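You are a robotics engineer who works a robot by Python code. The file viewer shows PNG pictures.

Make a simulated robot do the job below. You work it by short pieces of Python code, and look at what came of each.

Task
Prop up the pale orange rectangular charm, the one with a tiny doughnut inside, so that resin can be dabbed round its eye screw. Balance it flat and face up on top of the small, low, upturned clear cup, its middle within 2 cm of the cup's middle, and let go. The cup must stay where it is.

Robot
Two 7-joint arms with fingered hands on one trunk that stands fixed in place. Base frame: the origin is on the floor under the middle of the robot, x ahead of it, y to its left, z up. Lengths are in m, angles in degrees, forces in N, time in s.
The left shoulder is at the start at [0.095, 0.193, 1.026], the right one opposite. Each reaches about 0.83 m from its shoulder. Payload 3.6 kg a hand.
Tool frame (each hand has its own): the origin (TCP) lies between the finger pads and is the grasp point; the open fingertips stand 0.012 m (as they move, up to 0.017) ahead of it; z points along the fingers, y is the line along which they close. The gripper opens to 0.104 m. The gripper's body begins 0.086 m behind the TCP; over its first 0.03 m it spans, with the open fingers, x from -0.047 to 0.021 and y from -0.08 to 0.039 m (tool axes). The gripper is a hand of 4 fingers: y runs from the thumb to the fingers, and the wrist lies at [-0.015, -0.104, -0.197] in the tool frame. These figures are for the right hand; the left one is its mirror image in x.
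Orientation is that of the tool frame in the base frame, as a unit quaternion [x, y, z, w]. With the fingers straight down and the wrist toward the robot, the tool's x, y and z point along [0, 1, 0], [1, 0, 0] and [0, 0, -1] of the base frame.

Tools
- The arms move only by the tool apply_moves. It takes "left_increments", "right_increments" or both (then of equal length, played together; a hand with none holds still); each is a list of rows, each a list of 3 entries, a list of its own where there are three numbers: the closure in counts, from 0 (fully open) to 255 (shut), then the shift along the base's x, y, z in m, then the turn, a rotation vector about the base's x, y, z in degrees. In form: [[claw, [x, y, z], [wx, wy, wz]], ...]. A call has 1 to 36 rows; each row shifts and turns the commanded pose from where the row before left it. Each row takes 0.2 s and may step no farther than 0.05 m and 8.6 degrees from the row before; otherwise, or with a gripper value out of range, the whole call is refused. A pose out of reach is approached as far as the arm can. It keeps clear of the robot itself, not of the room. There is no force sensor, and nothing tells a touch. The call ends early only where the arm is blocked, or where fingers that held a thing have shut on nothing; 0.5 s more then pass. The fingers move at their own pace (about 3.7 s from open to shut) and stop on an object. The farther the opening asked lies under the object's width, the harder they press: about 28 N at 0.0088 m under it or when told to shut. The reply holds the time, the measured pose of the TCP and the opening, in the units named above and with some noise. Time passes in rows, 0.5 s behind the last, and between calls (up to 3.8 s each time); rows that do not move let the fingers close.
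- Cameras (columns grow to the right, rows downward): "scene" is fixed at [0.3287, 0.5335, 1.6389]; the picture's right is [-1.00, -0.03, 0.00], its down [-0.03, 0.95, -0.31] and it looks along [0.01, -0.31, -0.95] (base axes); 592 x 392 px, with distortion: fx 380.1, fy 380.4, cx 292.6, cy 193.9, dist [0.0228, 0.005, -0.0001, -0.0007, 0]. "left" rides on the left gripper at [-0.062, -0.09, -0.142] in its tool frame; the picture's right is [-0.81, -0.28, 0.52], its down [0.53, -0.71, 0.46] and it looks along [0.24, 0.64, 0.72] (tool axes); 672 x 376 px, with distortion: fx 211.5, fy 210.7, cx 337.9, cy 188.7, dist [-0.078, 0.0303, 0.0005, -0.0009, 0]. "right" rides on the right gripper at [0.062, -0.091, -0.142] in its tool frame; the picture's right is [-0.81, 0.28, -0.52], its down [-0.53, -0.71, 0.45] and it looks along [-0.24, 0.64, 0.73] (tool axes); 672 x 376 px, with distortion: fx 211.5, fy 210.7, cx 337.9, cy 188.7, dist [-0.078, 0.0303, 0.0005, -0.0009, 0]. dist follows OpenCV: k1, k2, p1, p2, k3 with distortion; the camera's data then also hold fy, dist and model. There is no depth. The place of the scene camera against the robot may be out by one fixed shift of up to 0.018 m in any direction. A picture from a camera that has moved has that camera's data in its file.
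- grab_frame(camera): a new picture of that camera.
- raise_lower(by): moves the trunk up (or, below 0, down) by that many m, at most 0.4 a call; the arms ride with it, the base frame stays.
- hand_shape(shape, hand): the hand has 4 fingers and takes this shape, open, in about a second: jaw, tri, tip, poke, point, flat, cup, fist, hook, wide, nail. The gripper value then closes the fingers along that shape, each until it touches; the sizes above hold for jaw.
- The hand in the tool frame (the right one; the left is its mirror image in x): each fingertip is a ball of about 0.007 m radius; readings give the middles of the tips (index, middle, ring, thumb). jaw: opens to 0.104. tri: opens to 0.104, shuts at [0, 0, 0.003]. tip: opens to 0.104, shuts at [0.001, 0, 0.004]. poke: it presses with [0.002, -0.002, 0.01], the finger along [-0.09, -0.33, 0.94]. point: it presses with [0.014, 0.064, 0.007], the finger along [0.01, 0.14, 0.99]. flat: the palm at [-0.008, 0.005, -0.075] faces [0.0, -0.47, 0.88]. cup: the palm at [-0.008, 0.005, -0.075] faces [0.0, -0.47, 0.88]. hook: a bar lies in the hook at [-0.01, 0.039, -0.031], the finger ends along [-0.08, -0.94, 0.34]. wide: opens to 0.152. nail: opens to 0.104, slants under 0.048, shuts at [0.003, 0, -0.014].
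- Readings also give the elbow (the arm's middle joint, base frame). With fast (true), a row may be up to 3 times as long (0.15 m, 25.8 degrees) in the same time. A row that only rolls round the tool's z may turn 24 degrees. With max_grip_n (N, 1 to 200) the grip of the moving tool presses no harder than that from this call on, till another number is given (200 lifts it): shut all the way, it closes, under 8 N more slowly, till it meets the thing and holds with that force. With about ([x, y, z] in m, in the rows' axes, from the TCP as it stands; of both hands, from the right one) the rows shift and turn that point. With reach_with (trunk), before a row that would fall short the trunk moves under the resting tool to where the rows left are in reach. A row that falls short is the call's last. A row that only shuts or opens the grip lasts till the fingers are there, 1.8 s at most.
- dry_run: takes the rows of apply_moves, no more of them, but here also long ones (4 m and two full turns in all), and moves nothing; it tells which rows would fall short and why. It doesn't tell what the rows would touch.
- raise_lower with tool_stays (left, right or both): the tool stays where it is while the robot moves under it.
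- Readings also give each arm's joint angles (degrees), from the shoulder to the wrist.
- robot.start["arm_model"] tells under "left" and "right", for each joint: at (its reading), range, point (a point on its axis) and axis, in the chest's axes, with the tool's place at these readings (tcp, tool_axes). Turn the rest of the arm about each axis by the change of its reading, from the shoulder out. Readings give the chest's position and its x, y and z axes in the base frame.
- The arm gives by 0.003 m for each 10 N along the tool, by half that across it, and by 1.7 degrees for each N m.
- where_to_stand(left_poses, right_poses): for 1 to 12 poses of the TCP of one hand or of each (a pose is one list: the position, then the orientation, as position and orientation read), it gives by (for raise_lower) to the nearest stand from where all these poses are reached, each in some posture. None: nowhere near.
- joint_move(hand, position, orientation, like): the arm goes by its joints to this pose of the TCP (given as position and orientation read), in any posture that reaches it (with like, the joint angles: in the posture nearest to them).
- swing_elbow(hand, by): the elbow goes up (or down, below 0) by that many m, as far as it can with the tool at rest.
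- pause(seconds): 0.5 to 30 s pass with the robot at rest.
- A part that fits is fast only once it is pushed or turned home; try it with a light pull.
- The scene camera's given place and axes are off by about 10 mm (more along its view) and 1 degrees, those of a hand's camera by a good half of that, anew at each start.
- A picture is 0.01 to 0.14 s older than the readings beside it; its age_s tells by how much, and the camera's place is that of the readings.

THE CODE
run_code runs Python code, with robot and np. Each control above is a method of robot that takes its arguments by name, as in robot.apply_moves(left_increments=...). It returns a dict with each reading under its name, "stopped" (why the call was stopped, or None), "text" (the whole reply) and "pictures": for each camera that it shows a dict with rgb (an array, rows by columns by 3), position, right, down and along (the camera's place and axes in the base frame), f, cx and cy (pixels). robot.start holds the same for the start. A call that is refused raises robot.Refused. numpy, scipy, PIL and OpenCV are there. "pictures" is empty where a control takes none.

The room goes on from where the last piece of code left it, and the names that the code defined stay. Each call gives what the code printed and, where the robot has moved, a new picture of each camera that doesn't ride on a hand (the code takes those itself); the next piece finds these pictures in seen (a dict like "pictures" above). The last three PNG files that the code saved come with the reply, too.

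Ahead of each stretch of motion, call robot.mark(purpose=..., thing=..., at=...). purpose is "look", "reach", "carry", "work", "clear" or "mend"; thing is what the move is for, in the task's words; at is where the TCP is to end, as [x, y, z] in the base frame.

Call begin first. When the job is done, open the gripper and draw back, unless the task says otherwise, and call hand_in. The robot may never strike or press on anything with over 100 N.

Request:
begin()

```text
The code runs in /workdir/runs/start0.
time: 0.0
left_position: [0.3603, 0.4219, 0.9481]
left_orientation: [0.707, 0.707, 0.0, 0.0]
left_width: 0.1038
left_shape: jaw
left_fingertips: [[-0.0063, 0.0573, 0.0029], [0.0117, 0.0584, 0.0036], [0.0285, 0.0601, -0.0005], [-0.0003, -0.0594, 0.002]]
left_joint angles: [21.0, 65.7, 63.2, 127.9, 83.3, -105.2, 16.3]
left_elbow: [0.0819, 0.4877, 0.923]
right_position: [0.5561, 0.0412, 1.0034]
right_orientation: [0.707, 0.707, 0.001, 0.001]
right_width: 0.1041
right_shape: jaw
right_fingertips: [[0.0058, 0.0581, 0.0025], [-0.0106, 0.0594, 0.0039], [-0.0282, 0.0588, -0.0006], [0.0, -0.0593, 0.0021]]
right_joint angles: [139.3, 14.0, -73.1, 93.7, -113.3, 101.2, -106.1]
right_elbow: [0.3953, -0.2401, 1.1029]
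trunk travel left (down, up): [-0.253, 0.283]
chest position: [0.0791, 0.0006, 1.0378]
chest axes: [[0.803, 0.0003, -0.596], [-0.0004, 1.0, 0.0], [0.596, 0.0002, 0.803]]
at 0 s; pictures: scene
```

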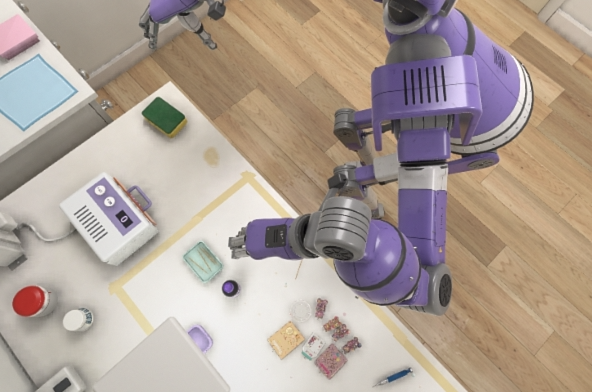

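```python
from PIL import Image
import cv2
s=robot.start
print({k:v for k,v in s.items() if k not in('pictures','text')})
sc=s['pictures']['scene']
print({k:v for k,v in sc.items() if k!='rgb'})
def crop(p,box,scale,name):
    im=Image.fromarray(p['rgb']).crop(box)
    im=im.resize((im.width*scale,im.height*scale),Image.BICUBIC); im.save(name)
crop(sc,(250,280,390,392),7,'a.png')
L=robot.grab_frame(camera='left')['pictures']['left']
R=robot.grab_frame(camera='right')['pictures']['right']
print({k:v for k,v in L.items() if k!='rgb'})
crop(L,(0,0,672,376),2,'l.png');crop(R,(0,0,672,376),2,'r.png')
```

```text
{'stopped': None, 'time': 0.0, 'left_position': [0.3603, 0.4219, 0.9481], 'left_orientation': [0.707, 0.707, 0.0, 0.0], 'left_width': 0.1038, 'left_shape': 'jaw', 'left_fingertips': [[-0.0063, 0.0573, 0.0029], [0.0117, 0.0584, 0.0036], [0.0285, 0.0601, -0.0005], [-0.0003, -0.0594, 0.002]], 'left_joint angles': [21.0, 65.7, 63.2, 127.9, 83.3, -105.2, 16.3], 'left_elbow': [0.0819, 0.4877, 0.923], 'right_position': [0.5561, 0.0412, 1.0034], 'right_orientation': [0.707, 0.707, 0.001, 0.001], 'right_width': 0.1041, 'right_shape': 'jaw', 'right_fingertips': [[0.0058, 0.0581, 0.0025], [-0.0106, 0.0594, 0.0039], [-0.0282, 0.0588, -0.0006], [0.0, -0.0593, 0.0021]], 'right_joint angles': [139.3, 14.0, -73.1, 93.7, -113.3, 101.2, -106.1], 'right_elbow': [0.3953, -0.2401, 1.1029], 'trunk travel left (down, up)': [-0.253, 0.283], 'chest position': [0.0791, 0.0006, 1.0378], 'chest axes': [[0.803, 0.0003, -0.596], [-0.0004, 1.0, 0.0], [0.596, 0.0002, 0.803]], 'arm_model': {'left': {'at': [21.01, 65.73, 63.22, 127.89, 83.3, -105.15, 16.29], 'range': [[-66.0, 170.0], [-23.0, 147.0], [-147.0, 147.0], [2.0, 144.0], [-164.0, 164.0], [-115.0, 115.0], [-172.0, 172.0]], 'point': [[0.02, 0.1246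, 0.0], [0.02, 0.1926, 0.0], [0.0338, 0.2779, -0.0359], [0.0697, 0.4877, -0.0928], [0.0765, 0.4904, 0.0036], [0.0787, 0.4374, 0.1921], [0.1314, 0.4374, 0.1765]], 'axis': [[0.0, -1.0, 0.0], [0.9335, 0.0, 0.3585], [-0.1473, -0.9116, 0.3837], [0.9807, -0.1852, -0.0635], [-0.0112, 0.2704, -0.9627], [-0.0798, -0.9599, -0.2687], [-0.9592, 0.0005, 0.2829]], 'slides': [False, False, False, False, False, False, False], 'tcp': [0.2801, 0.4223, 0.0959], 'tool_axes': [[0.0005, 1.0, -0.0003], [0.8031, -0.0002, 0.5958], [0.5958, -0.0005, -0.8031]]}, 'right': {'at': [139.29, 13.95, -73.14, 93.73, -113.32, 101.23, -106.1], 'range': [[-66.0, 170.0], [-23.0, 147.0], [-147.0, 147.0], [2.0, 144.0], [-164.0, 164.0], [-115.0, 115.0], [-172.0, 172.0]], 'point': [[0.02, -0.1246, 0.0], [0.02, -0.1926, 0.0], [0.0792, -0.2152, 0.0689], [0.2155, -0.2408, 0.2401], [0.2236, -0.1591, 0.2913], [0.2019, 0.0254, 0.3531], [0.2547, 0.0254, 0.3376]], 'axis': [[0.0, -1.0, 0.0], [0.758, 0.0, -0.6522], [0.633, -0.2411, 0.7357], [-0.7711, -0.2816, 0.5711], [-0.1105, 0.9425, 0.3155], [-0.2707, 0.2769, -0.922], [0.9595, 0.0001, -0.2817]], 'slides': [False, False, False, False, False, False, False], 'tcp': [0.4035, 0.0404, 0.2572], 'tool_axes': [[-0.0002, 1.0, -0.0004], [0.8024, 0.0004, 0.5968], [0.5968, -0.0002, -0.8024]]}}}
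{'position': array([0.3287, 0.5335, 1.6389]), 'right': array([-0.9996, -0.0275,  0.    ]), 'down': array([-0.0261,  0.9496, -0.3123]), 'along': array([ 0.0086, -0.3122, -0.95  ]), 'f': 380.1, 'cx': 292.6, 'cy': 193.9, 'fy': 380.4, 'dist': array([ 0.0228,  0.005 , -0.0001, -0.0007,  0.    ]), 'model': 'radial', 'age_s': 0.046}
{'position': array([0.2705, 0.3601, 1.0898]), 'right': array([-0.2755, -0.8113, -0.5156]), 'down': array([-0.7145,  0.5316, -0.4548]), 'along': array([ 0.6431,  0.2431, -0.7262]), 'f': 211.5, 'cx': 337.9, 'cy': 188.7, 'fy': 210.7, 'dist': array([-0.078 ,  0.0303,  0.0005, -0.0009,  0.    ]), 'model': 'radial', 'age_s': 0.03}
at 0 s; pictures: a.png, l.png, r.png
```

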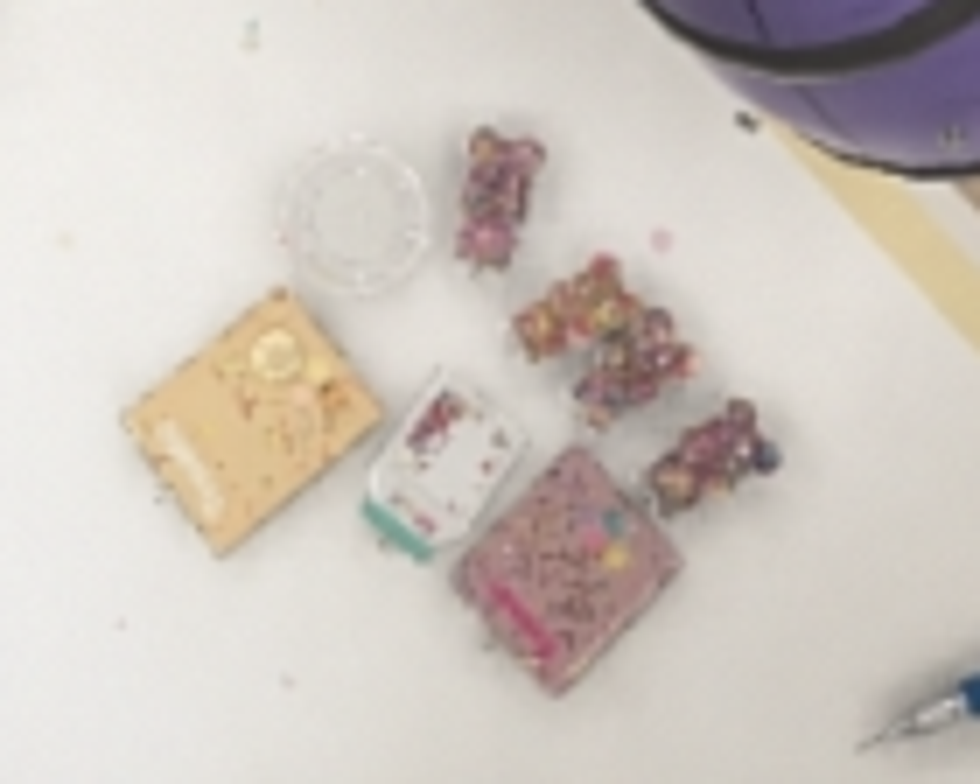

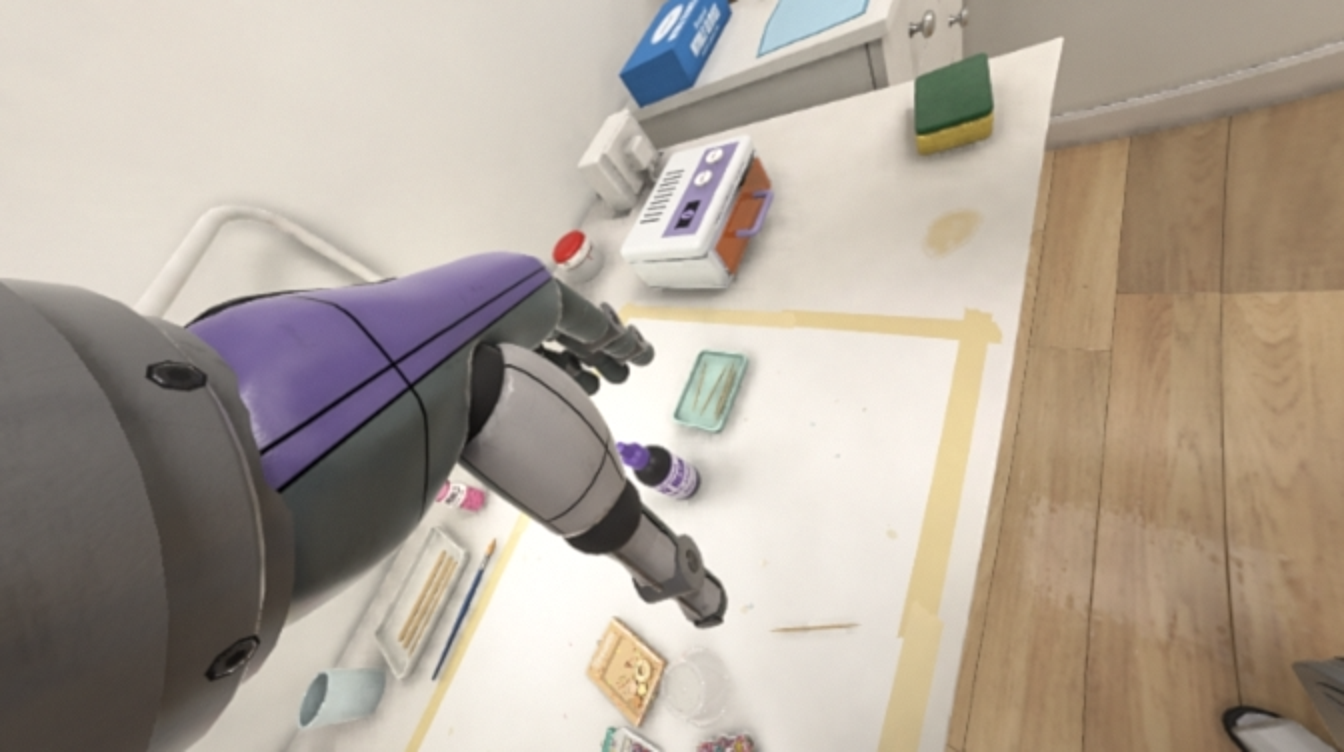

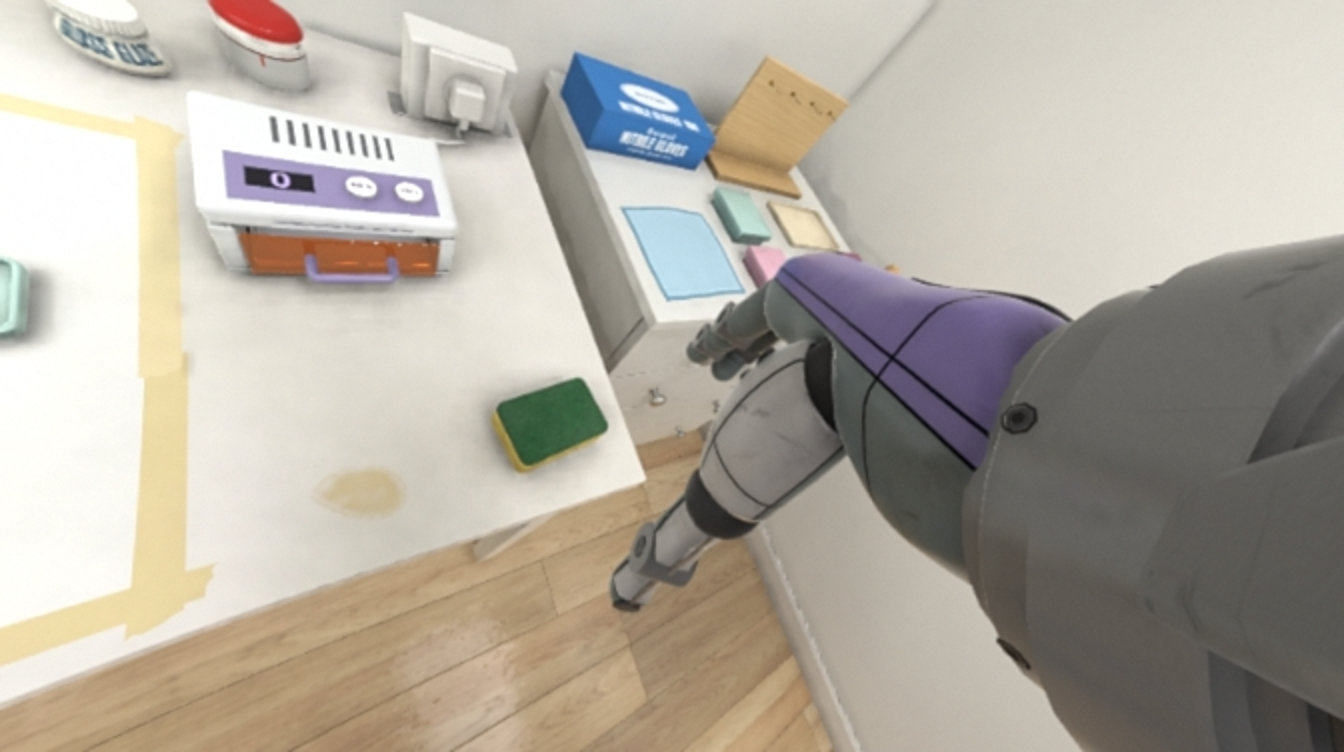

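```python
def ray(p,u,v):
    K=np.array([[p['f'],0,p['cx']],[0,p.get('fy',p['f']),p['cy']],[0,0,1.]])
    n=cv2.undistortPointsIter(np.array([[[u,v]]],float),K,np.array(p['dist'],float),None,None,(3,100,1e-9))[0,0]
    d=n[0]*np.array(p['right'])+n[1]*np.array(p['down'])+np.array(p['along'])
    return np.array(p['position']),d/np.linalg.norm(d)
def onz(p,u,v,z):
    o,d=ray(p,u,v); return o+d*(z-o[2])/d[2]
def proj(p,X):
    X=np.atleast_2d(X)-np.array(p['position'])
    c=np.stack([X@p['right'],X@p['down'],X@p['along']],1)
    K=np.array([[p['f'],0,p['cx']],[0,p.get('fy',p['f']),p['cy']],[0,0,1.]])
    return cv2.projectPoints(c,np.zeros(3),np.zeros(3),K,np.array(p['dist'],float))[0][:,0]
def tri(obs):
    A=np.zeros((3,3));b=np.zeros(3)
    rs=[ray(*o) for o in obs]
    for o,d in rs:
        M=np.eye(3)-np.outer(d,d);A+=M;b+=M@o
    X=np.linalg.solve(A,b)
    return X,[np.linalg.norm(np.cross(X-o,d)) for o,d in rs]
crop(L,(280,295,390,376),9,'l.png')
crop(sc,(0,0,592,392),2,'s.png')
for a,b in [((280/7+250,287/7+280),(668/2,660/2)),((123/7+250,415/7+280),(615/2,617/2)),((220/7+250,556/7+280),(586/2,671/2)),((384/7+250,412/7+280),(638/2,726/2)),((170,81),(1063/2,37/2)),((211,156),(951/2,232/2))]:
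    print(tri([(sc,a[0]-.5,a[1]-.5),(L,b[0]-.5,b[1]-.5)]))
```

```text
(array([0.32547463, 0.5384367 , 0.79310584]), [np.float64(0.009912052795844539), np.float64(0.00991205279584449)])
(array([0.36987018, 0.57687294, 0.79096029]), [np.float64(0.011387466769685795), np.float64(0.011387466769685783)])
(array([0.34072021, 0.61283561, 0.79238659]), [np.float64(0.009892045540071075), np.float64(0.00989204554007115)])
(array([0.29447979, 0.57110391, 0.79791701]), [np.float64(0.008930443535938415), np.float64(0.008930443535938363)])
(array([ 0.68895812, -0.07260937,  0.73541064]), [np.float64(0.010086730932872464), np.float64(0.010086730932872445)])
(array([0.55402346, 0.1502356 , 0.731104  ]), [np.float64(0.013060984838293026), np.float64(0.01306098483829296)])
at 0 s; pictures: l.png, s.png
```

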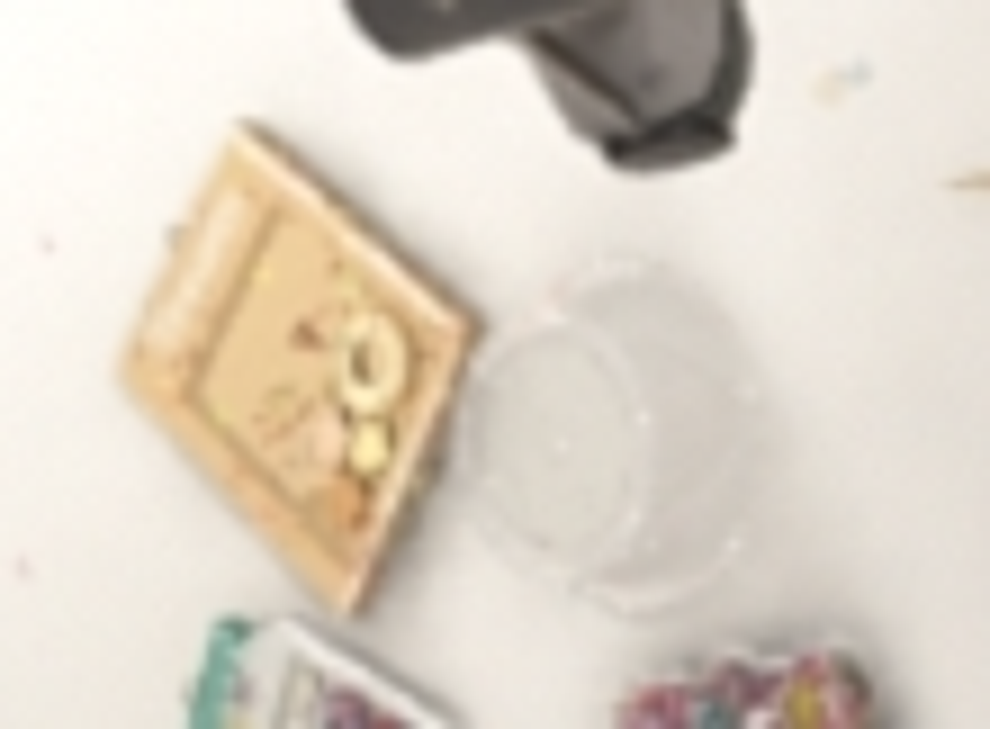

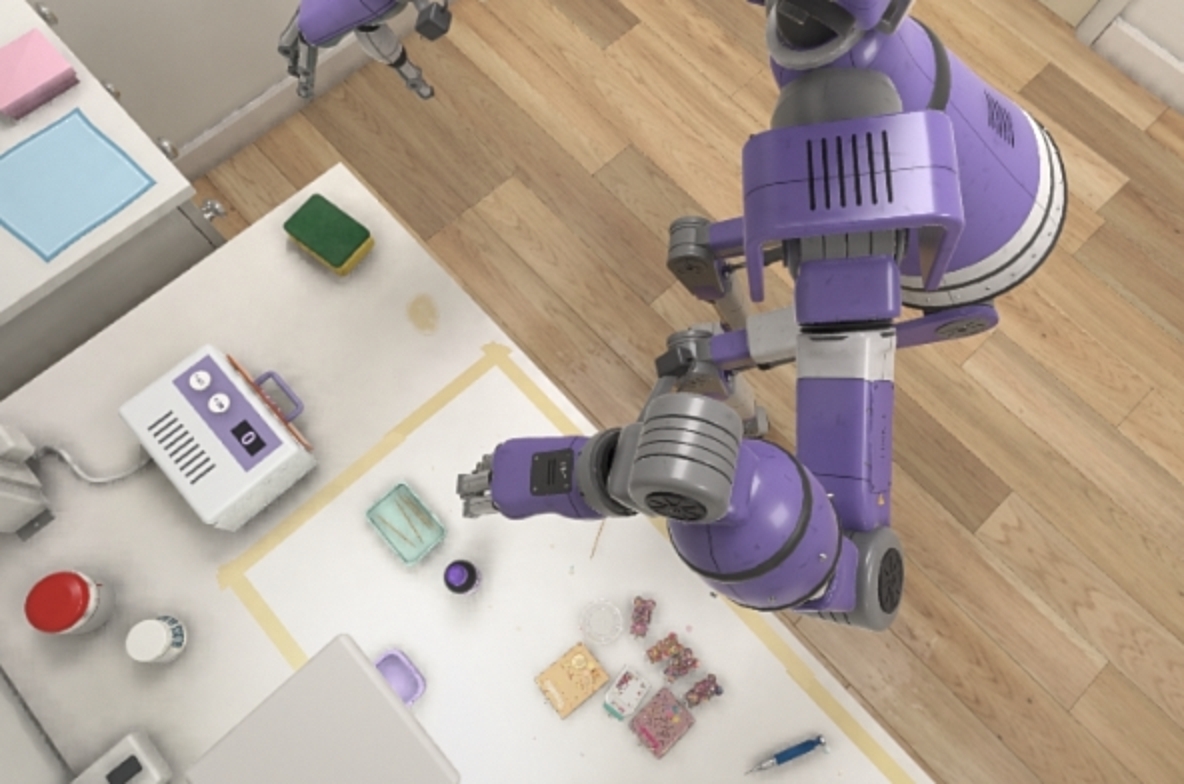

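```python
from PIL import ImageDraw
def avg(cam,n=6):
    ps=[robot.grab_frame(camera=cam)['pictures'][cam] for _ in range(n)]
    p=dict(ps[-1]); p['rgb']=np.mean([q['rgb'] for q in ps],0).round().astype(np.uint8)
    for k in('position','right','down','along'): p[k]=np.mean([q[k] for q in ps],0)
    return p
def tile(p,u,v,h=16,sc_=10,gain=1.0):
    u0=int(round(u))-h;v0=int(round(v))-h
    im=Image.fromarray(p['rgb']).crop((u0,v0,u0+2*h,v0+2*h))
    if gain!=1:
        a=np.array(im).astype(float); m=np.median(a,(0,1)); im=Image.fromarray(np.clip((a-m)*gain+180,0,255).astype(np.uint8))
    im=im.resize((2*h*sc_,2*h*sc_),Image.BICUBIC)
    d=ImageDraw.Draw(im)
    for x in range(u0,u0+2*h):
        if x%5==0:
            X=(x-u0+.5)*sc_; d.line([(X,0),(X,6)],fill='red'); d.text((X-8,7),str(x),fill='red')
            for y in range(v0,v0+2*h):
                if y%5==0:
                    Y=(y-v0+.5)*sc_; d.point([(X,Y),(X-1,Y),(X,Y-1),(X-1,Y-1)],fill='blue')
    for y in range(v0,v0+2*h):
        if y%5==0:
            Y=(y-v0+.5)*sc_; d.line([(0,Y),(6,Y)],fill='red'); d.text((8,Y-5),str(y),fill='red')
    return im
def sheet(ts,name,cols=4):
    w,h=ts[0].size; rows=(len(ts)+cols-1)//cols
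    S=Image.new('RGB',(w*cols,h*rows))
    for i,t in enumerate(ts): S.paste(t,((i%cols)*w,(i//cols)*h))
    S.save(name)
S0=avg('scene');L0=avg('left');R0=avg('right')
sheet([tile(S0,*a) for a in[(170,81),(211,156),(248,180),(118,286),(298,270),(286,285),(291,377),(267,369)]],'a.png')
sheet([tile(L0,*a) for a in[(531,19),(475,116),(480,168),(315,158),(390,315),(374,304),(283,358),(285,322)]],'b.png')
sheet([tile(R0,*a) for a in[(322,241),(180,246),(68,293),(70,68)]],'c.png')
print(robot.grab_frame(camera='left')['text'])
```

```text
taken
at 0 s; pictures: a.png, b.png, c.png
```

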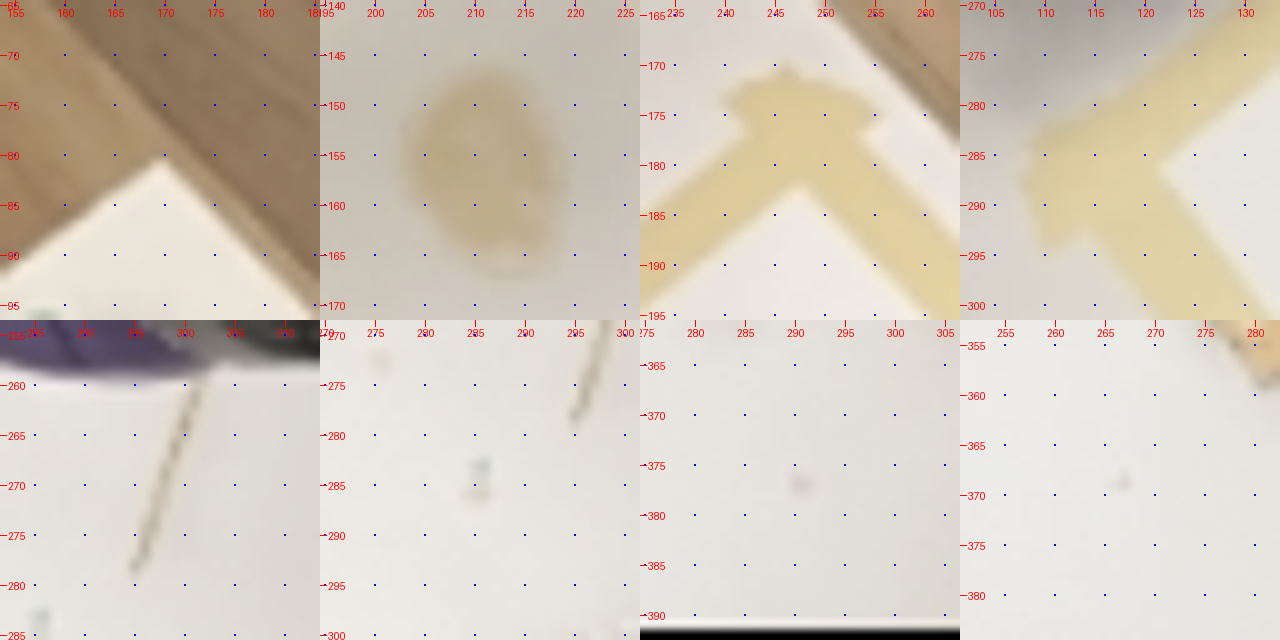

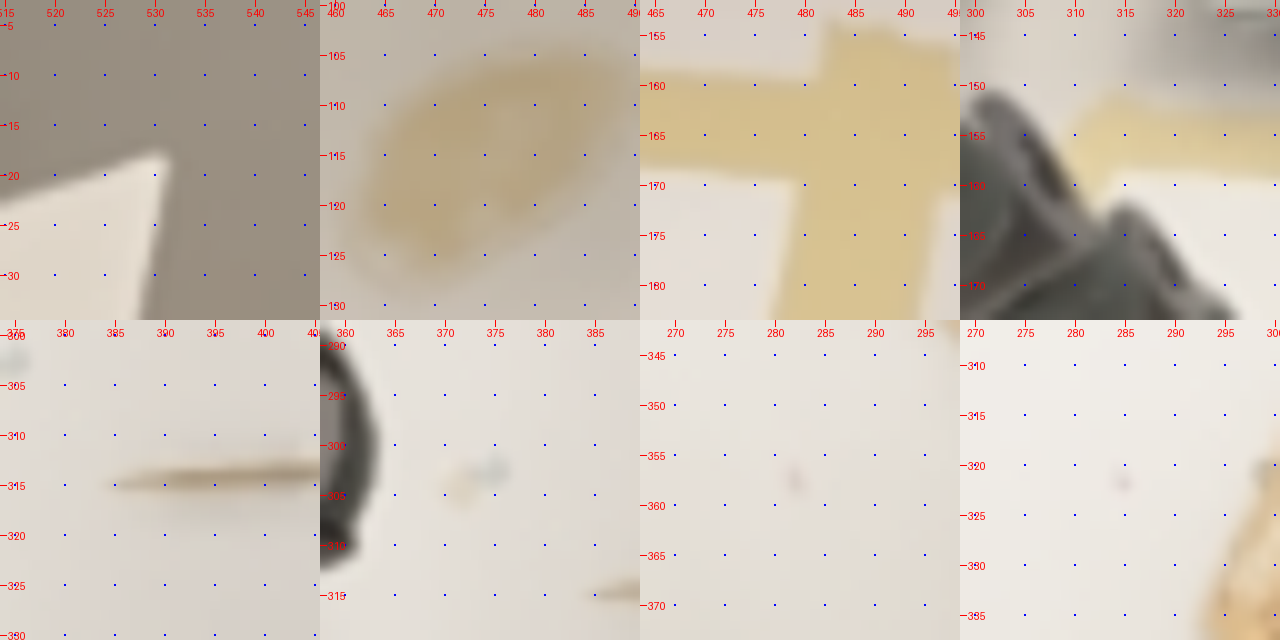

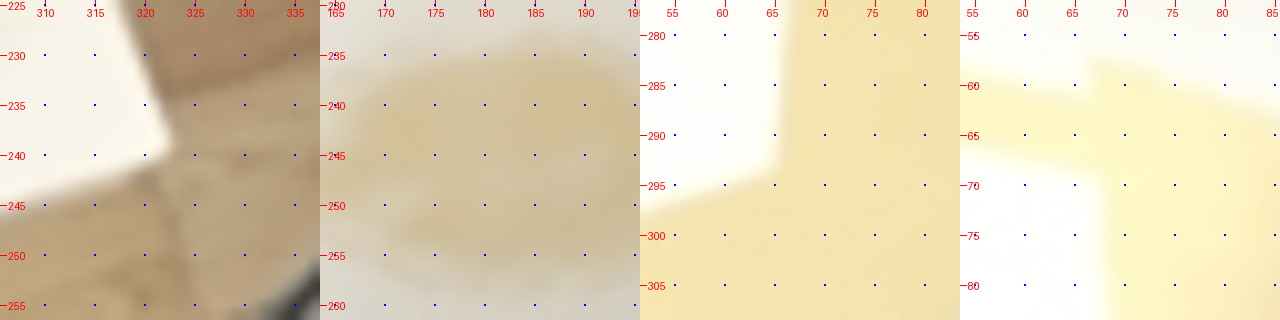

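```python
from scipy.optimize import least_squares
from scipy.spatial.transform import Rotation as Rot
def corr(p,e):
    # e: offset in camera frame (3 pos, 3 rot)
    q=dict(p); M=np.stack([p['right'],p['down'],p['along']],1)
    U,_,Vt=np.linalg.svd(M); M=U@Vt
    q['position']=np.array(p['position'])+M@e[:3]
    M2=M@Rot.from_rotvec(e[3:]).as_matrix()
    q['right'],q['down'],q['along']=M2.T
    return q
views={'S0':(S0,'s'),'L0':(L0,'l'),'R0':(R0,'r')}
pts={
'corner':({'S0':(169.7,80.1),'L0':(531.6,17.6),'R0':(322.9,240.0)},'t'),
'tape1':({'S0':(247.4,181.7),'L0':(479.2,169.6),'R0':(65.2,293.4)},'t'),
'tape2':({'S0':(121.2,286.2),'L0':(313.8,158.3),'R0':(67.6,69.2)},'t'),
'pick':({'S0':(294.7,279.5),'L0':(384,315.2)},'t'),
'sp1':({'S0':(285.6,283.2),'L0':(375,302.8)},'t'),
'sp2':({'S0':(285.2,285.9),'L0':(371.6,304.5)},'t'),
'sp3':({'S0':(290.6,376.9),'L0':(282,357.7)},'t'),
'sp4':({'S0':(266.8,368.8),'L0':(284.8,321.7)},'t'),
}
def BA(views,pts,verbose=True,extra=None):
    names=list(pts); x0=[np.zeros(18),[0.76]]
    for n in names:
        o=pts[n][0]
        x0.append(tri([(views[k][0],*uv) for k,uv in o.items()])[0])
    x0=np.concatenate(x0)
    sig=np.array([.012,.012,.016,*[np.radians(.8)]*3]+[.004,.004,.005,*[np.radians(.5)]*3]*2)
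    def f(x):
        E={'s':x[0:6],'l':x[6:12],'r':x[12:18]}
        V={k:corr(p,E[c]) for k,(p,c) in views.items()}
        r=[x[:18]/sig]
        for i,n in enumerate(names):
            X=x[19+3*i:22+3*i]
            for k,uv in pts[n][0].items(): r.append((proj(V[k],X)[0]-uv)/0.5)
            if pts[n][1]=='t': r.append([(X[2]-x[18])/0.0005])
        if extra: r.append(extra(V,E,{n:x[19+3*i:22+3*i] for i,n in enumerate(names)},x[18]))
        return np.concatenate(r)
    sol=least_squares(f,x0,x_scale=0.01); x=sol.x
    C=np.linalg.inv(sol.jac.T@sol.jac); sd=np.sqrt(np.diag(C))
    E={'s':x[0:6],'l':x[6:12],'r':x[12:18]}
    V={k:corr(p,E[c]) for k,(p,c) in views.items()}
    P={n:x[19+3*i:22+3*i] for i,n in enumerate(names)}
    if verbose:
        print('cost',sol.cost,'table',x[18],sd[18])
        for c in E: print(c,E[c][:3].round(4),np.degrees(E[c][3:]).round(2))
        for i,n in enumerate(names): print(n,P[n].round(4),sd[19+3*i:22+3*i].round(4),[ (proj(V[k],P[n])[0]-uv).round(1).tolist() for k,uv in pts[n][0].items()])
    return E,V,P,x[18]
E,V,P,zt=BA(views,pts)
for a,b in [((280/7+250,287/7+280),(280+484/9,295+322/9)),((123/7+250,415/7+280),(280+240/9,295+120/9)),((220/7+250,556/7+280),(280+118/9,295+372/9)),((384/7+250,412/7+280),(280+348/9,295+618/9)),((357/7+250,222/7+280),(280+558/9,295+442/9))]:
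    print(tri([(V['S0'],a[0]-.5,a[1]-.5),(V['L0'],b[0]-.5,b[1]-.5)]))
def Rm(q): return Rot.from_quat(q).as_matrix()
for h,k in(('left','L0'),('right','R0')):
    T=np.array(s[h+'_position'])+np.array(s[h+'_fingertips'])@Rm(s[h+'_orientation']).T
    print(proj(V[k],T),proj(views[k][0],T),proj(V['S0'],T))
```

```text
cost 4.605487354092688 table 0.7504959608239443 0.007383144795637005
s [ 0.0044  0.013  -0.0082] [-0.74  0.3  -0.55]
l [ 0.0022 -0.0015  0.004 ] [-0.01  0.09  0.17]
r [ 0.0003 -0.0002 -0.0044] [-0.08 -0.08 -0.04]
corner [ 0.6682 -0.0409  0.7505] [0.0073 0.0065 0.0074] [[0.1, -0.0], [-0.0, 0.0], [0.1, -0.1]]
tape1 [0.4405 0.2397 0.7505] [0.0041 0.0032 0.0074] [[-0.2, -0.2], [-0.0, 0.0], [-0.0, 0.1]]
tape2 [0.7065 0.5013 0.7505] [0.0076 0.0057 0.0074] [[0.0, 0.2], [0.2, -0.0], [0.0, -0.0]]
pick [0.315  0.4744 0.7506] [0.0038 0.0049 0.0074] [[-0.2, 0.5], [0.4, -0.0]]
sp1 [0.3353 0.4817 0.7505] [0.0038 0.005  0.0074] [[-0.0, -0.2], [-0.1, 0.1]]
sp2 [0.3354 0.4878 0.7504] [0.0038 0.0051 0.0074] [[0.2, -0.2], [-0.2, -0.1]]
sp3 [0.3162 0.6755 0.7505] [0.0042 0.008  0.0074] [[0.1, 0.1], [0.1, -0.1]]
sp4 [0.3682 0.6609 0.7504] [0.0042 0.0078 0.0074] [[-0.1, -0.2], [-0.2, 0.1]]
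(array([0.32337932, 0.56230439, 0.75307164]), [np.float64(0.00017995321721794806), np.float64(0.00017995321721795863)])
(array([0.37082436, 0.60108923, 0.75943023]), [np.float64(0.0004859636234753221), np.float64(0.00048596362347535284)])
(array([0.3389648 , 0.640208  , 0.75803669]), [np.float64(0.0004087287778497373), np.float64(0.0004087287778496878)])
(array([0.28976896, 0.59764903, 0.75916266]), [np.float64(0.0001875485138146088), np.float64(0.0001875485138146421)])
(array([0.30038437, 0.5420094 , 0.77324662]), [np.float64(0.00043093818831890616), np.float64(0.00043093818831881216)])
[[324.13550076 180.33080939]
 [310.20023223 189.51913917]
 [294.76664944 195.22728071]
 [358.63712473 307.47244671]] [[326.98781146 178.97940153]
 [313.21552027 187.99500006]
 [298.01033156 193.57353721]
 [361.42728762 302.09391805]] [[241.6353861  236.75935764]
 [240.3385031  246.4736021 ]
 [238.40948252 255.270801  ]
 [304.46920795 242.13381585]]
[[348.47635091 178.93629815]
 [360.28763368 187.08932592]
 [375.47411273 194.34208564]
 [313.86535272 297.47789465]] [[348.6997319  178.85505196]
 [360.73200181 187.16928311]
 [376.21144099 194.5528724 ]
 [313.38515477 300.87523876]] [[153.25826296  45.40633116]
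 [153.97780258  38.96698142]
 [154.71694682  30.08417341]
 [212.57147621  45.34806995]]
at 0 s; pictures: none, as the robot has not moved
```

```python
def ortho(p,z,x0=0.22,x1=0.42,y0=0.49,y1=0.69,res=0.0003,gain=1.0,marks=()):
    xs=np.arange(x1,x0,-res); ys=np.arange(y0,y1,res)
    X,Y=np.meshgrid(xs,ys)
    uv=proj(p,np.stack([X.ravel(),Y.ravel(),np.full(X.size,z)],1)).reshape(*X.shape,2).astype(np.float32)
    a=cv2.remap(p['rgb'],uv[...,0],uv[...,1],cv2.INTER_CUBIC)
    if gain!=1:
        a=a.astype(float); m=np.median(a,(0,1)); a=np.clip((a-m)*gain+190,0,255).astype(np.uint8)
    im=Image.fromarray(a); d=ImageDraw.Draw(im)
    for x in np.arange(np.ceil(x0*100-1e-6),x1*100+.01):
        if x%2==0:d.text(((x1-x/100)/res-8,2),'%d'%x,fill='red')
        for y in np.arange(np.ceil(y0*100-1e-6),y1*100+.01):
            cx,cy=(x1-x/100)/res,(y/100-y0)/res
            d.ellipse([cx-1,cy-1,cx+1,cy+1],fill='blue')
            if y%2==0:d.text((2,cy-5),'%d'%y,fill='red')
    for (x,y,r) in marks:
        cx,cy=(x1-x)/res,(y-y0)/res; d.ellipse([cx-r/res,cy-r/res,cx+r/res,cy+r/res],outline='green')
    return im
sheet([ortho(V['S0'],0.759),ortho(V['L0'],0.759)],'a.png',2)
r=robot.dry_run(left_increments=[[90,[-0.03,0.178,-0.10],[0,0,-50]],[90,[0,0,-0.085],[0,0,0]],[90,[0,0,0.05],[0,0,0]],[90,[-0.03,-0.058,0],[0,0,0]],[90,[0,0,-0.03],[0,0,0]]])
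print(r['text'])
for z in(0.95,1.05,1.15,1.25): print(onz(V['S0'],172,317,z),onz(V['S0'],230,388,z))
print(tri([(V['S0'],229,288),(V['L0'],311,224)]))
```

```text
every row is in reach
left fingertips at the last pose, as now bent (base frame): [[0.334, 0.494, 0.78], [0.348, 0.504, 0.779], [0.361, 0.514, 0.783], [0.263, 0.587, 0.781]]
[0.52570353 0.56002843 0.95      ] [0.41656264 0.66632122 0.95      ]
[0.49656876 0.55833044 1.05      ] [0.4031844  0.64927788 1.05      ]
[0.46743398 0.55663246 1.15      ] [0.38980616 0.63223454 1.15      ]
[0.4382992  0.55493448 1.25      ] [0.37642791 0.6151912  1.25      ]
(array([0.45054529, 0.50052704, 0.8488132 ]), [np.float64(0.0033516128759433104), np.float64(0.003351612875943112)])
at 0 s; pictures: scene, a.png
```

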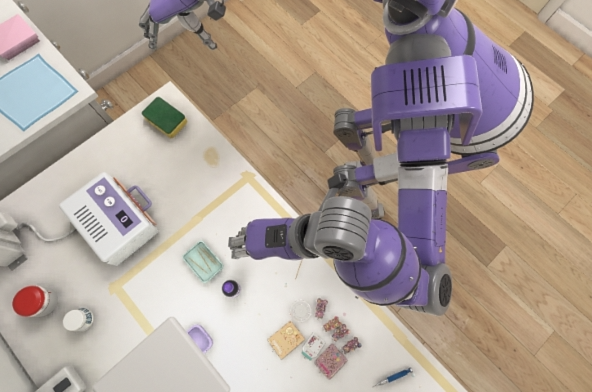

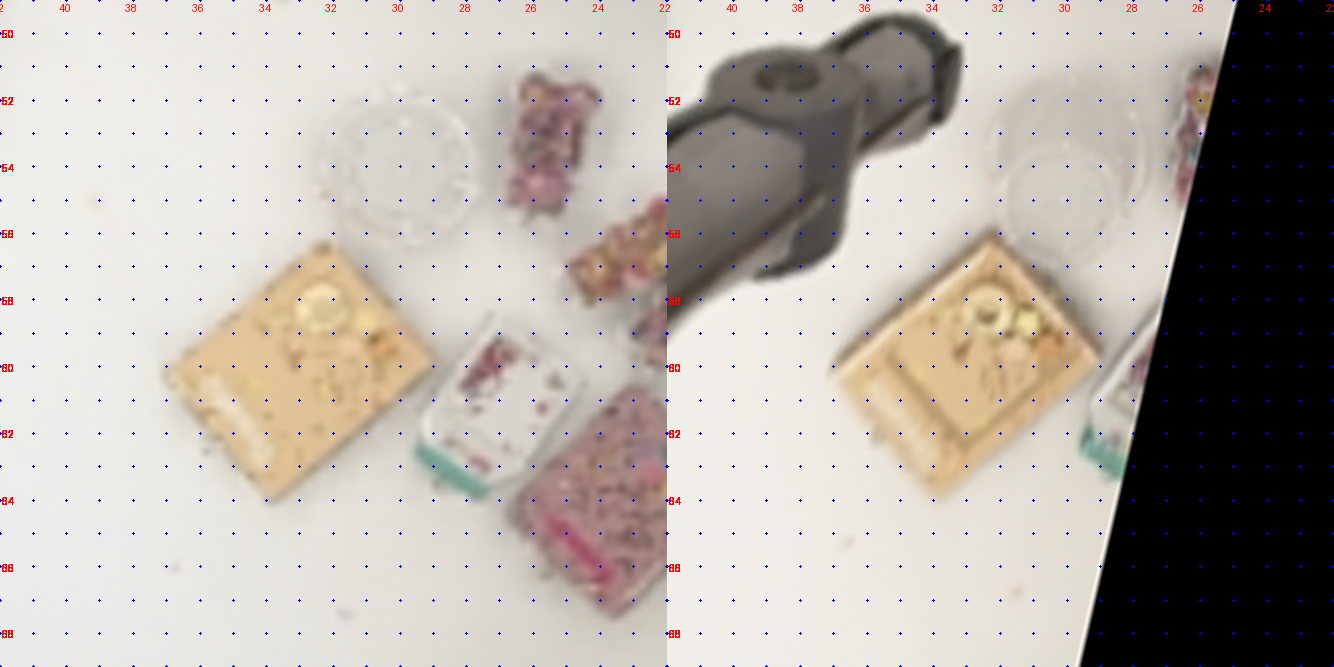

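```python
def ease(n):
    t=np.linspace(0,1,n+1); return np.diff(3*t**2-2*t**3)
def rows(d,w,n,c0,c1):
    e=ease(n); cs=np.linspace(c0,c1,n+1)[1:]
    return [[int(round(c)),(np.array(d)*k).tolist(),(np.array(w)*k).tolist()] for c,k in zip(cs,e)]
def show(r): print({k:v for k,v in r.items() if k.startswith('left') or k in('stopped','time','chest position')})
tgt=np.array([0.333,0.6025,0.82])
robot.mark(purpose='reach',thing='pale orange rectangular charm',at=tgt.tolist())
r=robot.hand_shape(shape='tri',hand='left');show(r)
r=robot.apply_moves(left_increments=rows(tgt-np.array(r['left_position']),[0,0,-50],11,0,90));show(r)
L1=avg('left');S1=avg('scene');r1=r
crop(L1,(0,0,672,376),2,'l.png')
```

```text
{'stopped': None, 'time': 0.9, 'left_position': [0.3605, 0.4218, 0.9481], 'left_orientation': [0.707, 0.707, 0.0, 0.0], 'left_width': 0.102, 'left_shape': 'tri', 'left_fingertips': [[-0.0088, 0.0581, 0.0031], [0.0091, 0.0584, 0.0041], [0.025, -0.0072, -0.0509], [-0.0003, -0.0594, 0.002]], 'left_joint angles': [21.0, 65.7, 63.2, 127.9, 83.3, -105.2, 16.3], 'left_elbow': [0.0819, 0.4877, 0.923], 'chest position': [0.0791, 0.0006, 1.0378]}
{'stopped': None, 'time': 3.6, 'left_position': [0.3339, 0.6035, 0.819], 'left_orientation': [0.94, 0.342, 0.0, 0.003], 'left_width': 0.0689, 'left_shape': 'tri', 'left_fingertips': [[-0.009, 0.041, 0.004], [0.0087, 0.0418, 0.0034], [0.0249, -0.0068, -0.0559], [-0.001, -0.0409, 0.0028]], 'left_joint angles': [13.6, 70.9, 52.5, 66.8, 100.0, -103.5, -79.1], 'left_elbow': [0.0811, 0.4952, 0.9455], "left joints allow a turn about the tool's z of": [90.0, -180.0], 'chest position': [0.0792, 0.0006, 1.0376]}
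at 4 s; pictures: scene, l.png
```

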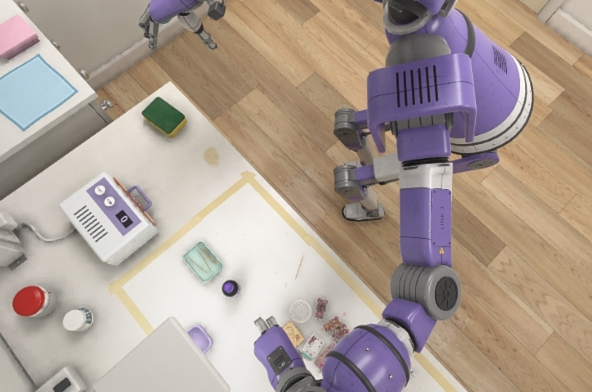

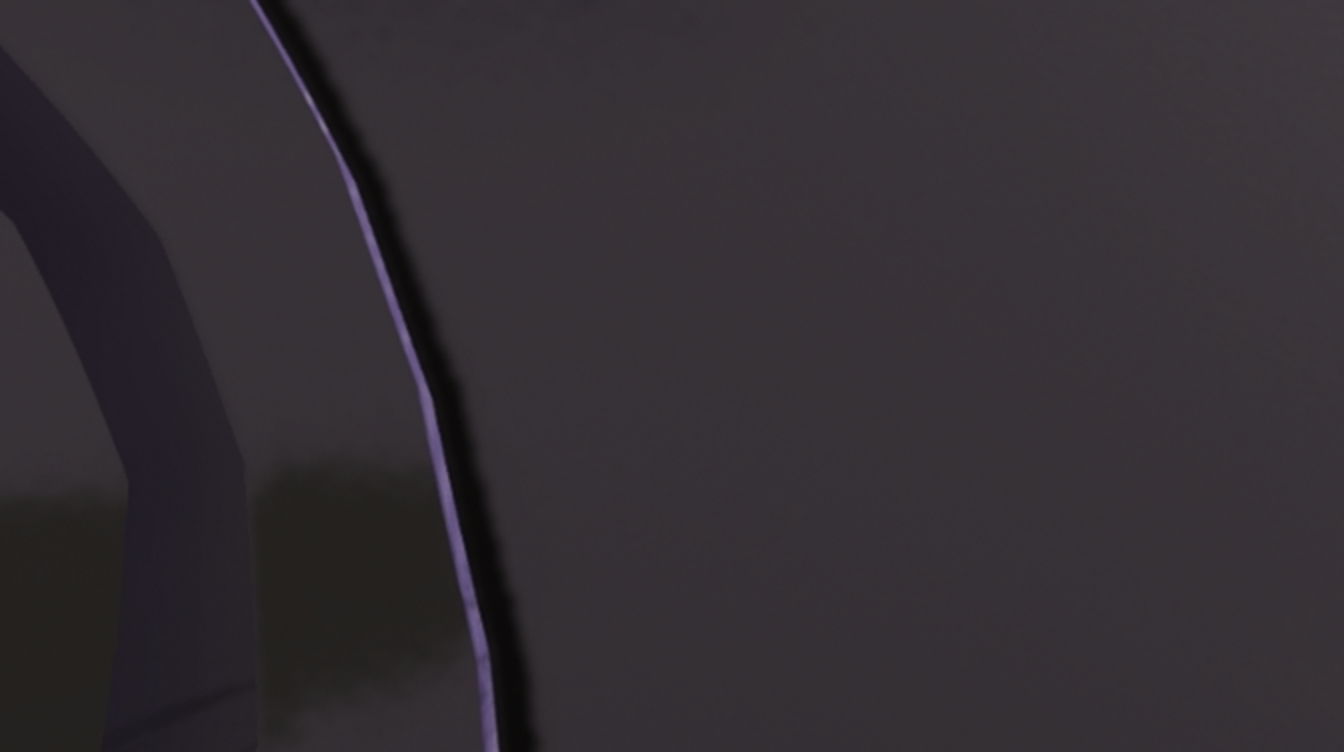

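```python
am=s['arm_model']['left']
def fk(q,rd):
    C=np.array(rd['chest axes']).T; c=np.array(rd['chest position'])
    Rr=np.eye(3);t=np.zeros(3);Ps=[];As=[]
    for i in range(7):
        p=Rr@np.array(am['point'][i])+t; a=Rr@np.array(am['axis'][i]); a/=np.linalg.norm(a)
        Ps.append(C@p+c);As.append(C@a)
        Ri=Rot.from_rotvec(a*np.radians(q[i]-am['at'][i])).as_matrix()
        Rr=Ri@Rr; t=Ri@(t-p)+p
    return np.array(Ps),np.array(As),C@(Rr@np.array(am['tcp'])+t)+c,C@Rr@np.array(am['tool_axes']).T
q1=np.array(r1['left_joint angles'])
Ps,As,T,TR=fk(q1,r1);print(Ps.round(3),As.round(2),T,TR.round(2))
def camgap(q):
    Ps,As,T,TR=fk(q,r1); cam=T+TR@np.array([-0.062,-0.09,-0.142]); d=cam-Ps[5]
    return np.linalg.norm(np.cross(d,As[4])).round(4),(d@As[4]).round(3)
print('now',camgap(q1),'start',camgap(s['left_joint angles']))
def ik(pos,Rg,ez,q0):
    def f(q):
        Ps,As,T,TR=fk(q,r1); return np.r_[T-pos,Rot.from_matrix(TR@Rg.T).as_rotvec()*.2,Ps[3][2]-ez]
    o=least_squares(f,q0); return o.x,o.cost
Rg=Rm(r1['left_orientation'])
for pos in([0.333,0.6025,0.82],[0.333,0.6025,0.762],[0.303,0.543,0.787]):
    q=q1
    for ez in(0.95,1.0,1.05,1.08,1.11,1.14):
        q,c=ik(np.array(pos),Rg,ez,q); print(pos,ez,q.round(0),'%.1e'%c,camgap(q),fk(q,r1)[0][3].round(3))
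crop(S1,(230,280,420,392),6,'a.png')
```

```text
[[0.095 0.125 1.026]
 [0.095 0.193 1.026]
 [0.083 0.282 0.997]
 [0.08  0.496 0.945]
 [0.135 0.574 0.959]
 [0.278 0.694 1.017]
 [0.3   0.668 0.973]] [[ 0.   -1.    0.  ]
 [ 0.92  0.   -0.39]
 [ 0.13 -0.94  0.3 ]
 [ 0.51 -0.2  -0.84]
 [-0.73 -0.61 -0.3 ]
 [ 0.36 -0.72  0.59]
 [-0.39  0.46  0.8 ]] [0.33460962 0.60360809 0.82033262] [[ 0.77  0.64  0.  ]
 [ 0.64 -0.77 -0.  ]
 [-0.    0.   -1.  ]]
now (np.float64(0.0334), np.float64(0.09)) start (np.float64(0.095), np.float64(0.013))
[0.333, 0.6025, 0.82] 0.95 [   9.   72.   54.   67.  102. -102.  -79.] 7.0e-14 (np.float64(0.0357), np.float64(0.089)) [0.075 0.497 0.95 ]
[0.333, 0.6025, 0.82] 1.0 [-29.  77.  73.  67. 120. -91. -84.] 5.5e-18 (np.float64(0.0537), np.float64(0.079)) [0.059 0.503 1.   ]
[0.333, 0.6025, 0.82] 1.05 [-79.  77. 104.  67. 137. -81. -91.] 5.3e-20 (np.float64(0.0678), np.float64(0.068)) [0.061 0.504 1.05 ]
[0.333, 0.6025, 0.82] 1.08 [-105.   75.  119.   67.  149.  -77.  -97.] 4.3e-24 (np.float64(0.0749), np.float64(0.06)) [0.07  0.501 1.08 ]
[0.333, 0.6025, 0.82] 1.11 [-127.   70.  127.   67.  162.  -73. -105.] 9.5e-25 (np.float64(0.0811), np.float64(0.051)) [0.088 0.495 1.11 ]
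[0.333, 0.6025, 0.82] 1.14 [-146.   64.  130.   67.  181.  -72. -116.] 7.0e-13 (np.float64(0.0868), np.float64(0.041)) [0.12  0.484 1.14 ]
[0.333, 0.6025, 0.762] 0.95 [  1.  71.  48.  65. 109. -91. -86.] 5.6e-23 (np.float64(0.0533), np.float64(0.08)) [0.066 0.496 0.95 ]
[0.333, 0.6025, 0.762] 1.0 [-34.  78.  63.  65. 127. -81. -91.] 5.6e-19 (np.float64(0.0684), np.float64(0.067)) [0.062 0.504 1.   ]
[0.333, 0.6025, 0.762] 1.05 [ -93.   79.  104.   65.  147.  -73. -101.] 1.3e-13 (np.float64(0.0802), np.float64(0.053)) [0.077 0.505 1.05 ]
[0.333, 0.6025, 0.762] 1.08 [-128.   76.  124.   65.  163.  -69. -109.] 7.7e-20 (np.float64(0.0859), np.float64(0.043)) [0.097 0.502 1.08 ]
[0.333, 0.6025, 0.762] 1.11 [-155.   69.  133.   65.  184.  -68. -121.] 2.1e-18 (np.float64(0.0908), np.float64(0.031)) [0.134 0.492 1.11 ]
[0.333, 0.6025, 0.762] 1.14 [-178.   58.  130.   69.  214.  -70. -138.] 2.3e-05 (np.float64(0.0946), np.float64(0.016)) [0.196 0.469 1.136]
[0.303, 0.543, 0.787] 0.95 [-19.  63.  68.  89. 111. -88. -74.] 1.5e-19 (np.float64(0.0551), np.float64(0.079)) [0.002 0.483 0.95 ]
[0.303, 0.543, 0.787] 1.0 [-42.  66.  77.  89. 122. -78. -79.] 3.9e-15 (np.float64(0.0682), np.float64(0.067)) [-0.003  0.489  1.   ]
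[0.303, 0.543, 0.787] 1.05 [-68.  67.  90.  89. 135. -70. -86.] 6.6e-15 (np.float64(0.0786), np.float64(0.055)) [0.004 0.492 1.05 ]
[0.303, 0.543, 0.787] 1.08 [-85.  67.  98.  89. 144. -65. -92.] 7.4e-19 (np.float64(0.0837), np.float64(0.047)) [0.014 0.491 1.08 ]
[0.303, 0.543, 0.787] 1.11 [-102.   65.  106.   89.  154.  -61.  -99.] 8.9e-18 (np.float64(0.0881), np.float64(0.038)) [0.031 0.488 1.11 ]
[0.303, 0.543, 0.787] 1.14 [-119.   62.  113.   89.  167.  -58. -109.] 3.2e-16 (np.float64(0.0917), np.float64(0.028)) [0.056 0.482 1.14 ]
at 4 s; pictures: a.png
```

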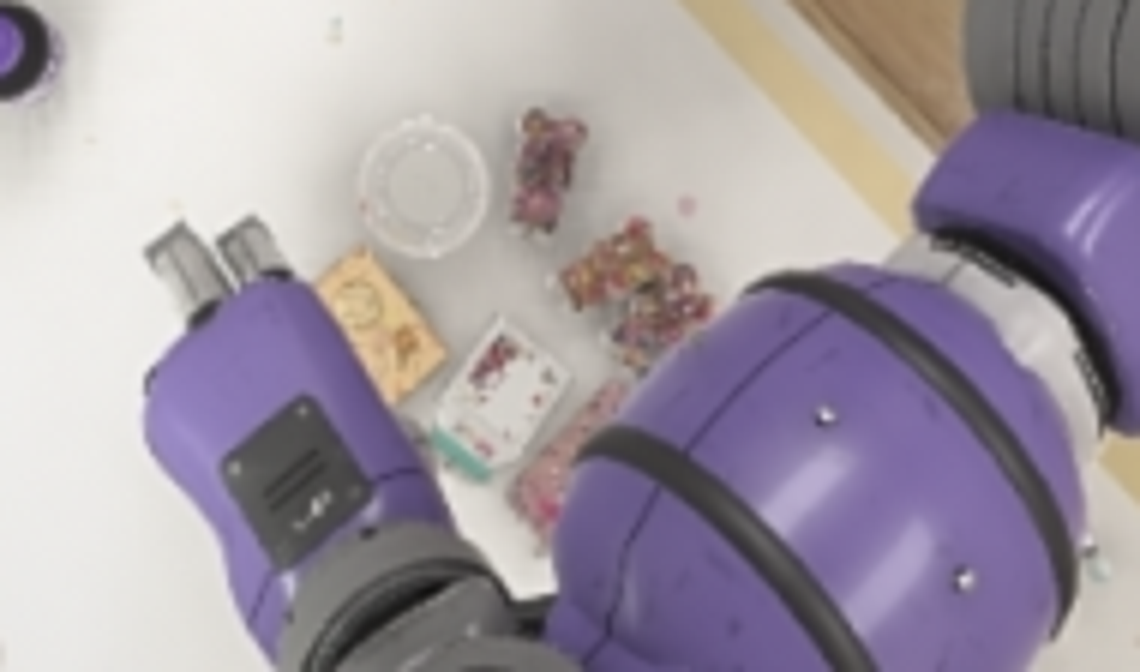

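```python
robot.mark(purpose='look',thing='pale orange rectangular charm',at=[0.333,0.6025,0.82])
r=robot.swing_elbow(hand='left',by=0.09);show(r)
L1=avg('left');r1b=r
crop(L1,(0,0,672,376),2,'l.png')
```

```text
{'stopped': None, 'time': 5.6, 'left_position': [0.3337, 0.6033, 0.819], 'left_orientation': [0.94, 0.342, 0.0, 0.002], 'left_width': 0.0686, 'left_shape': 'tri', 'left_fingertips': [[-0.009, 0.041, 0.004], [0.0087, 0.0418, 0.0034], [0.0249, -0.0068, -0.0559], [0.0004, -0.0425, 0.0037]], 'left_joint angles': [-47.3, 78.0, 83.8, 66.9, 125.9, -86.5, -86.2], 'left_elbow': [0.058, 0.5011, 1.0184], 'chest position': [0.0797, 0.0, 1.0397]}
at 6 s; pictures: scene, l.png
```

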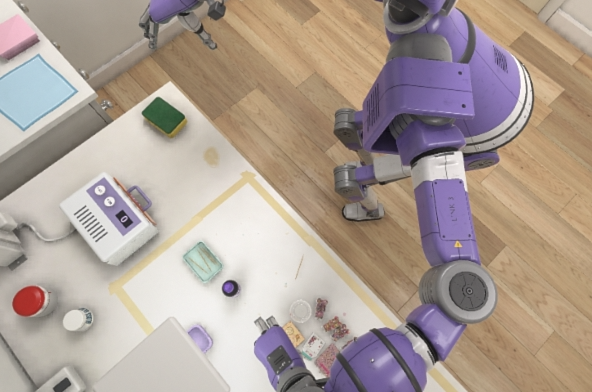

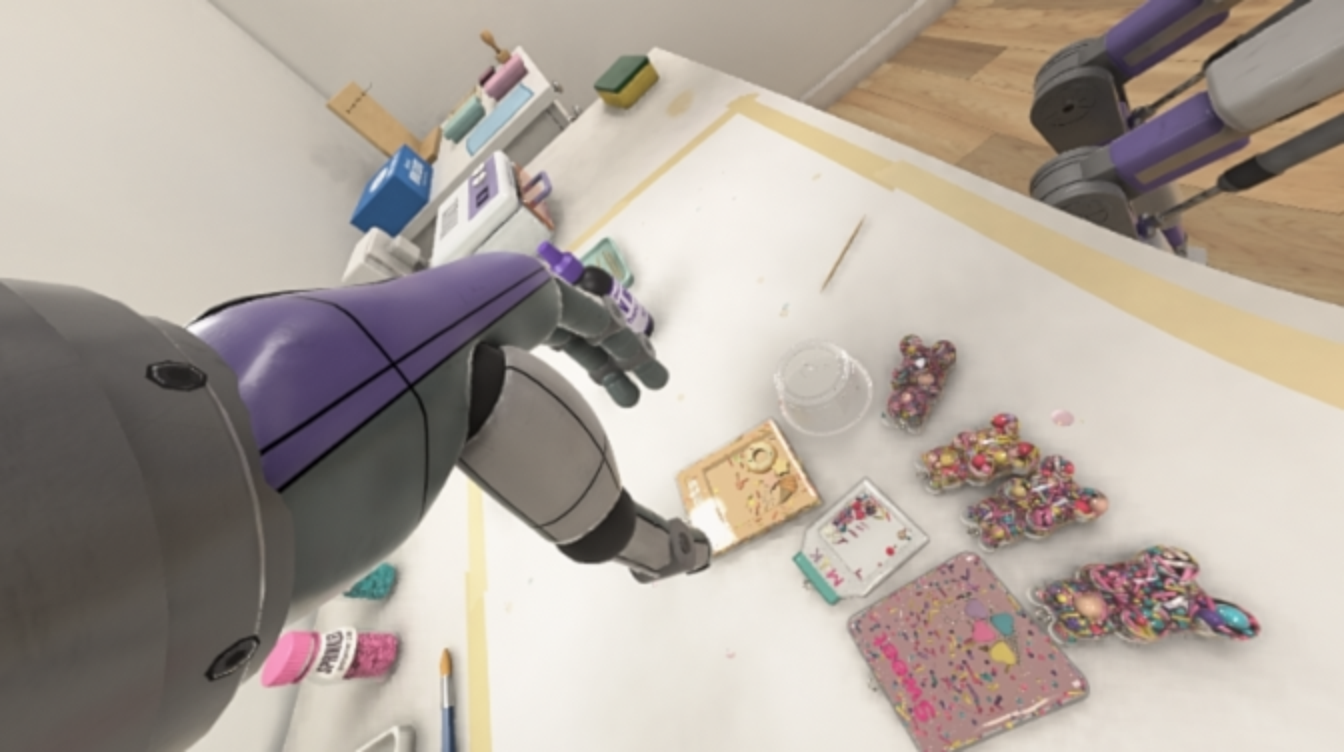

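```python
S1=avg('scene')
sheet([tile(L1,*a) for a in[(327,24),(368,56),(412,144),(392,155),(365,327),(340,198),(531,208),(431,110),(408,88),(380,140),(253,303),(447,92)]],'a.png')
V1=corr(L1,E['l'])
ts=[]
for a in[(365,327),(340,198),(531,208),(431,109),(408,88),(380,140)]:
    X=onz(V1,*a,zt); u=proj(V['S0'],X)[0]; w=proj(V['L0'],X)[0]; print(X,u,w)
    ts+= [tile(S1,*u,gain=2),tile(L0,*w,gain=2)]
sheet(ts,'b.png')
tile(L1,392,232,h=64,sc_=9).save('c.png')
```

```text
[0.31667714 0.67055277 0.75049596] [290.62131758 374.42986213] [284.22954456 356.40293088]
[0.39306645 0.54541832 0.75049596] [258.56681622 311.34670656] [331.29072928 283.24952111]
[0.20212379 0.53893363 0.75049596] [343.90693562 311.43950984] [376.66591388 437.40776709]
[0.29857561 0.41087433 0.75049596] [302.43700231 252.58354924] [430.38396339 309.73983422]
[0.33794196 0.35996338 0.75049596] [286.53880319 230.63712842] [448.49098326 265.37047201]
[0.35952266 0.4547053  0.75049596] [275.56092332 270.63001934] [383.76661995 279.98601332]
at 6 s; pictures: a.png, b.png, c.png
```

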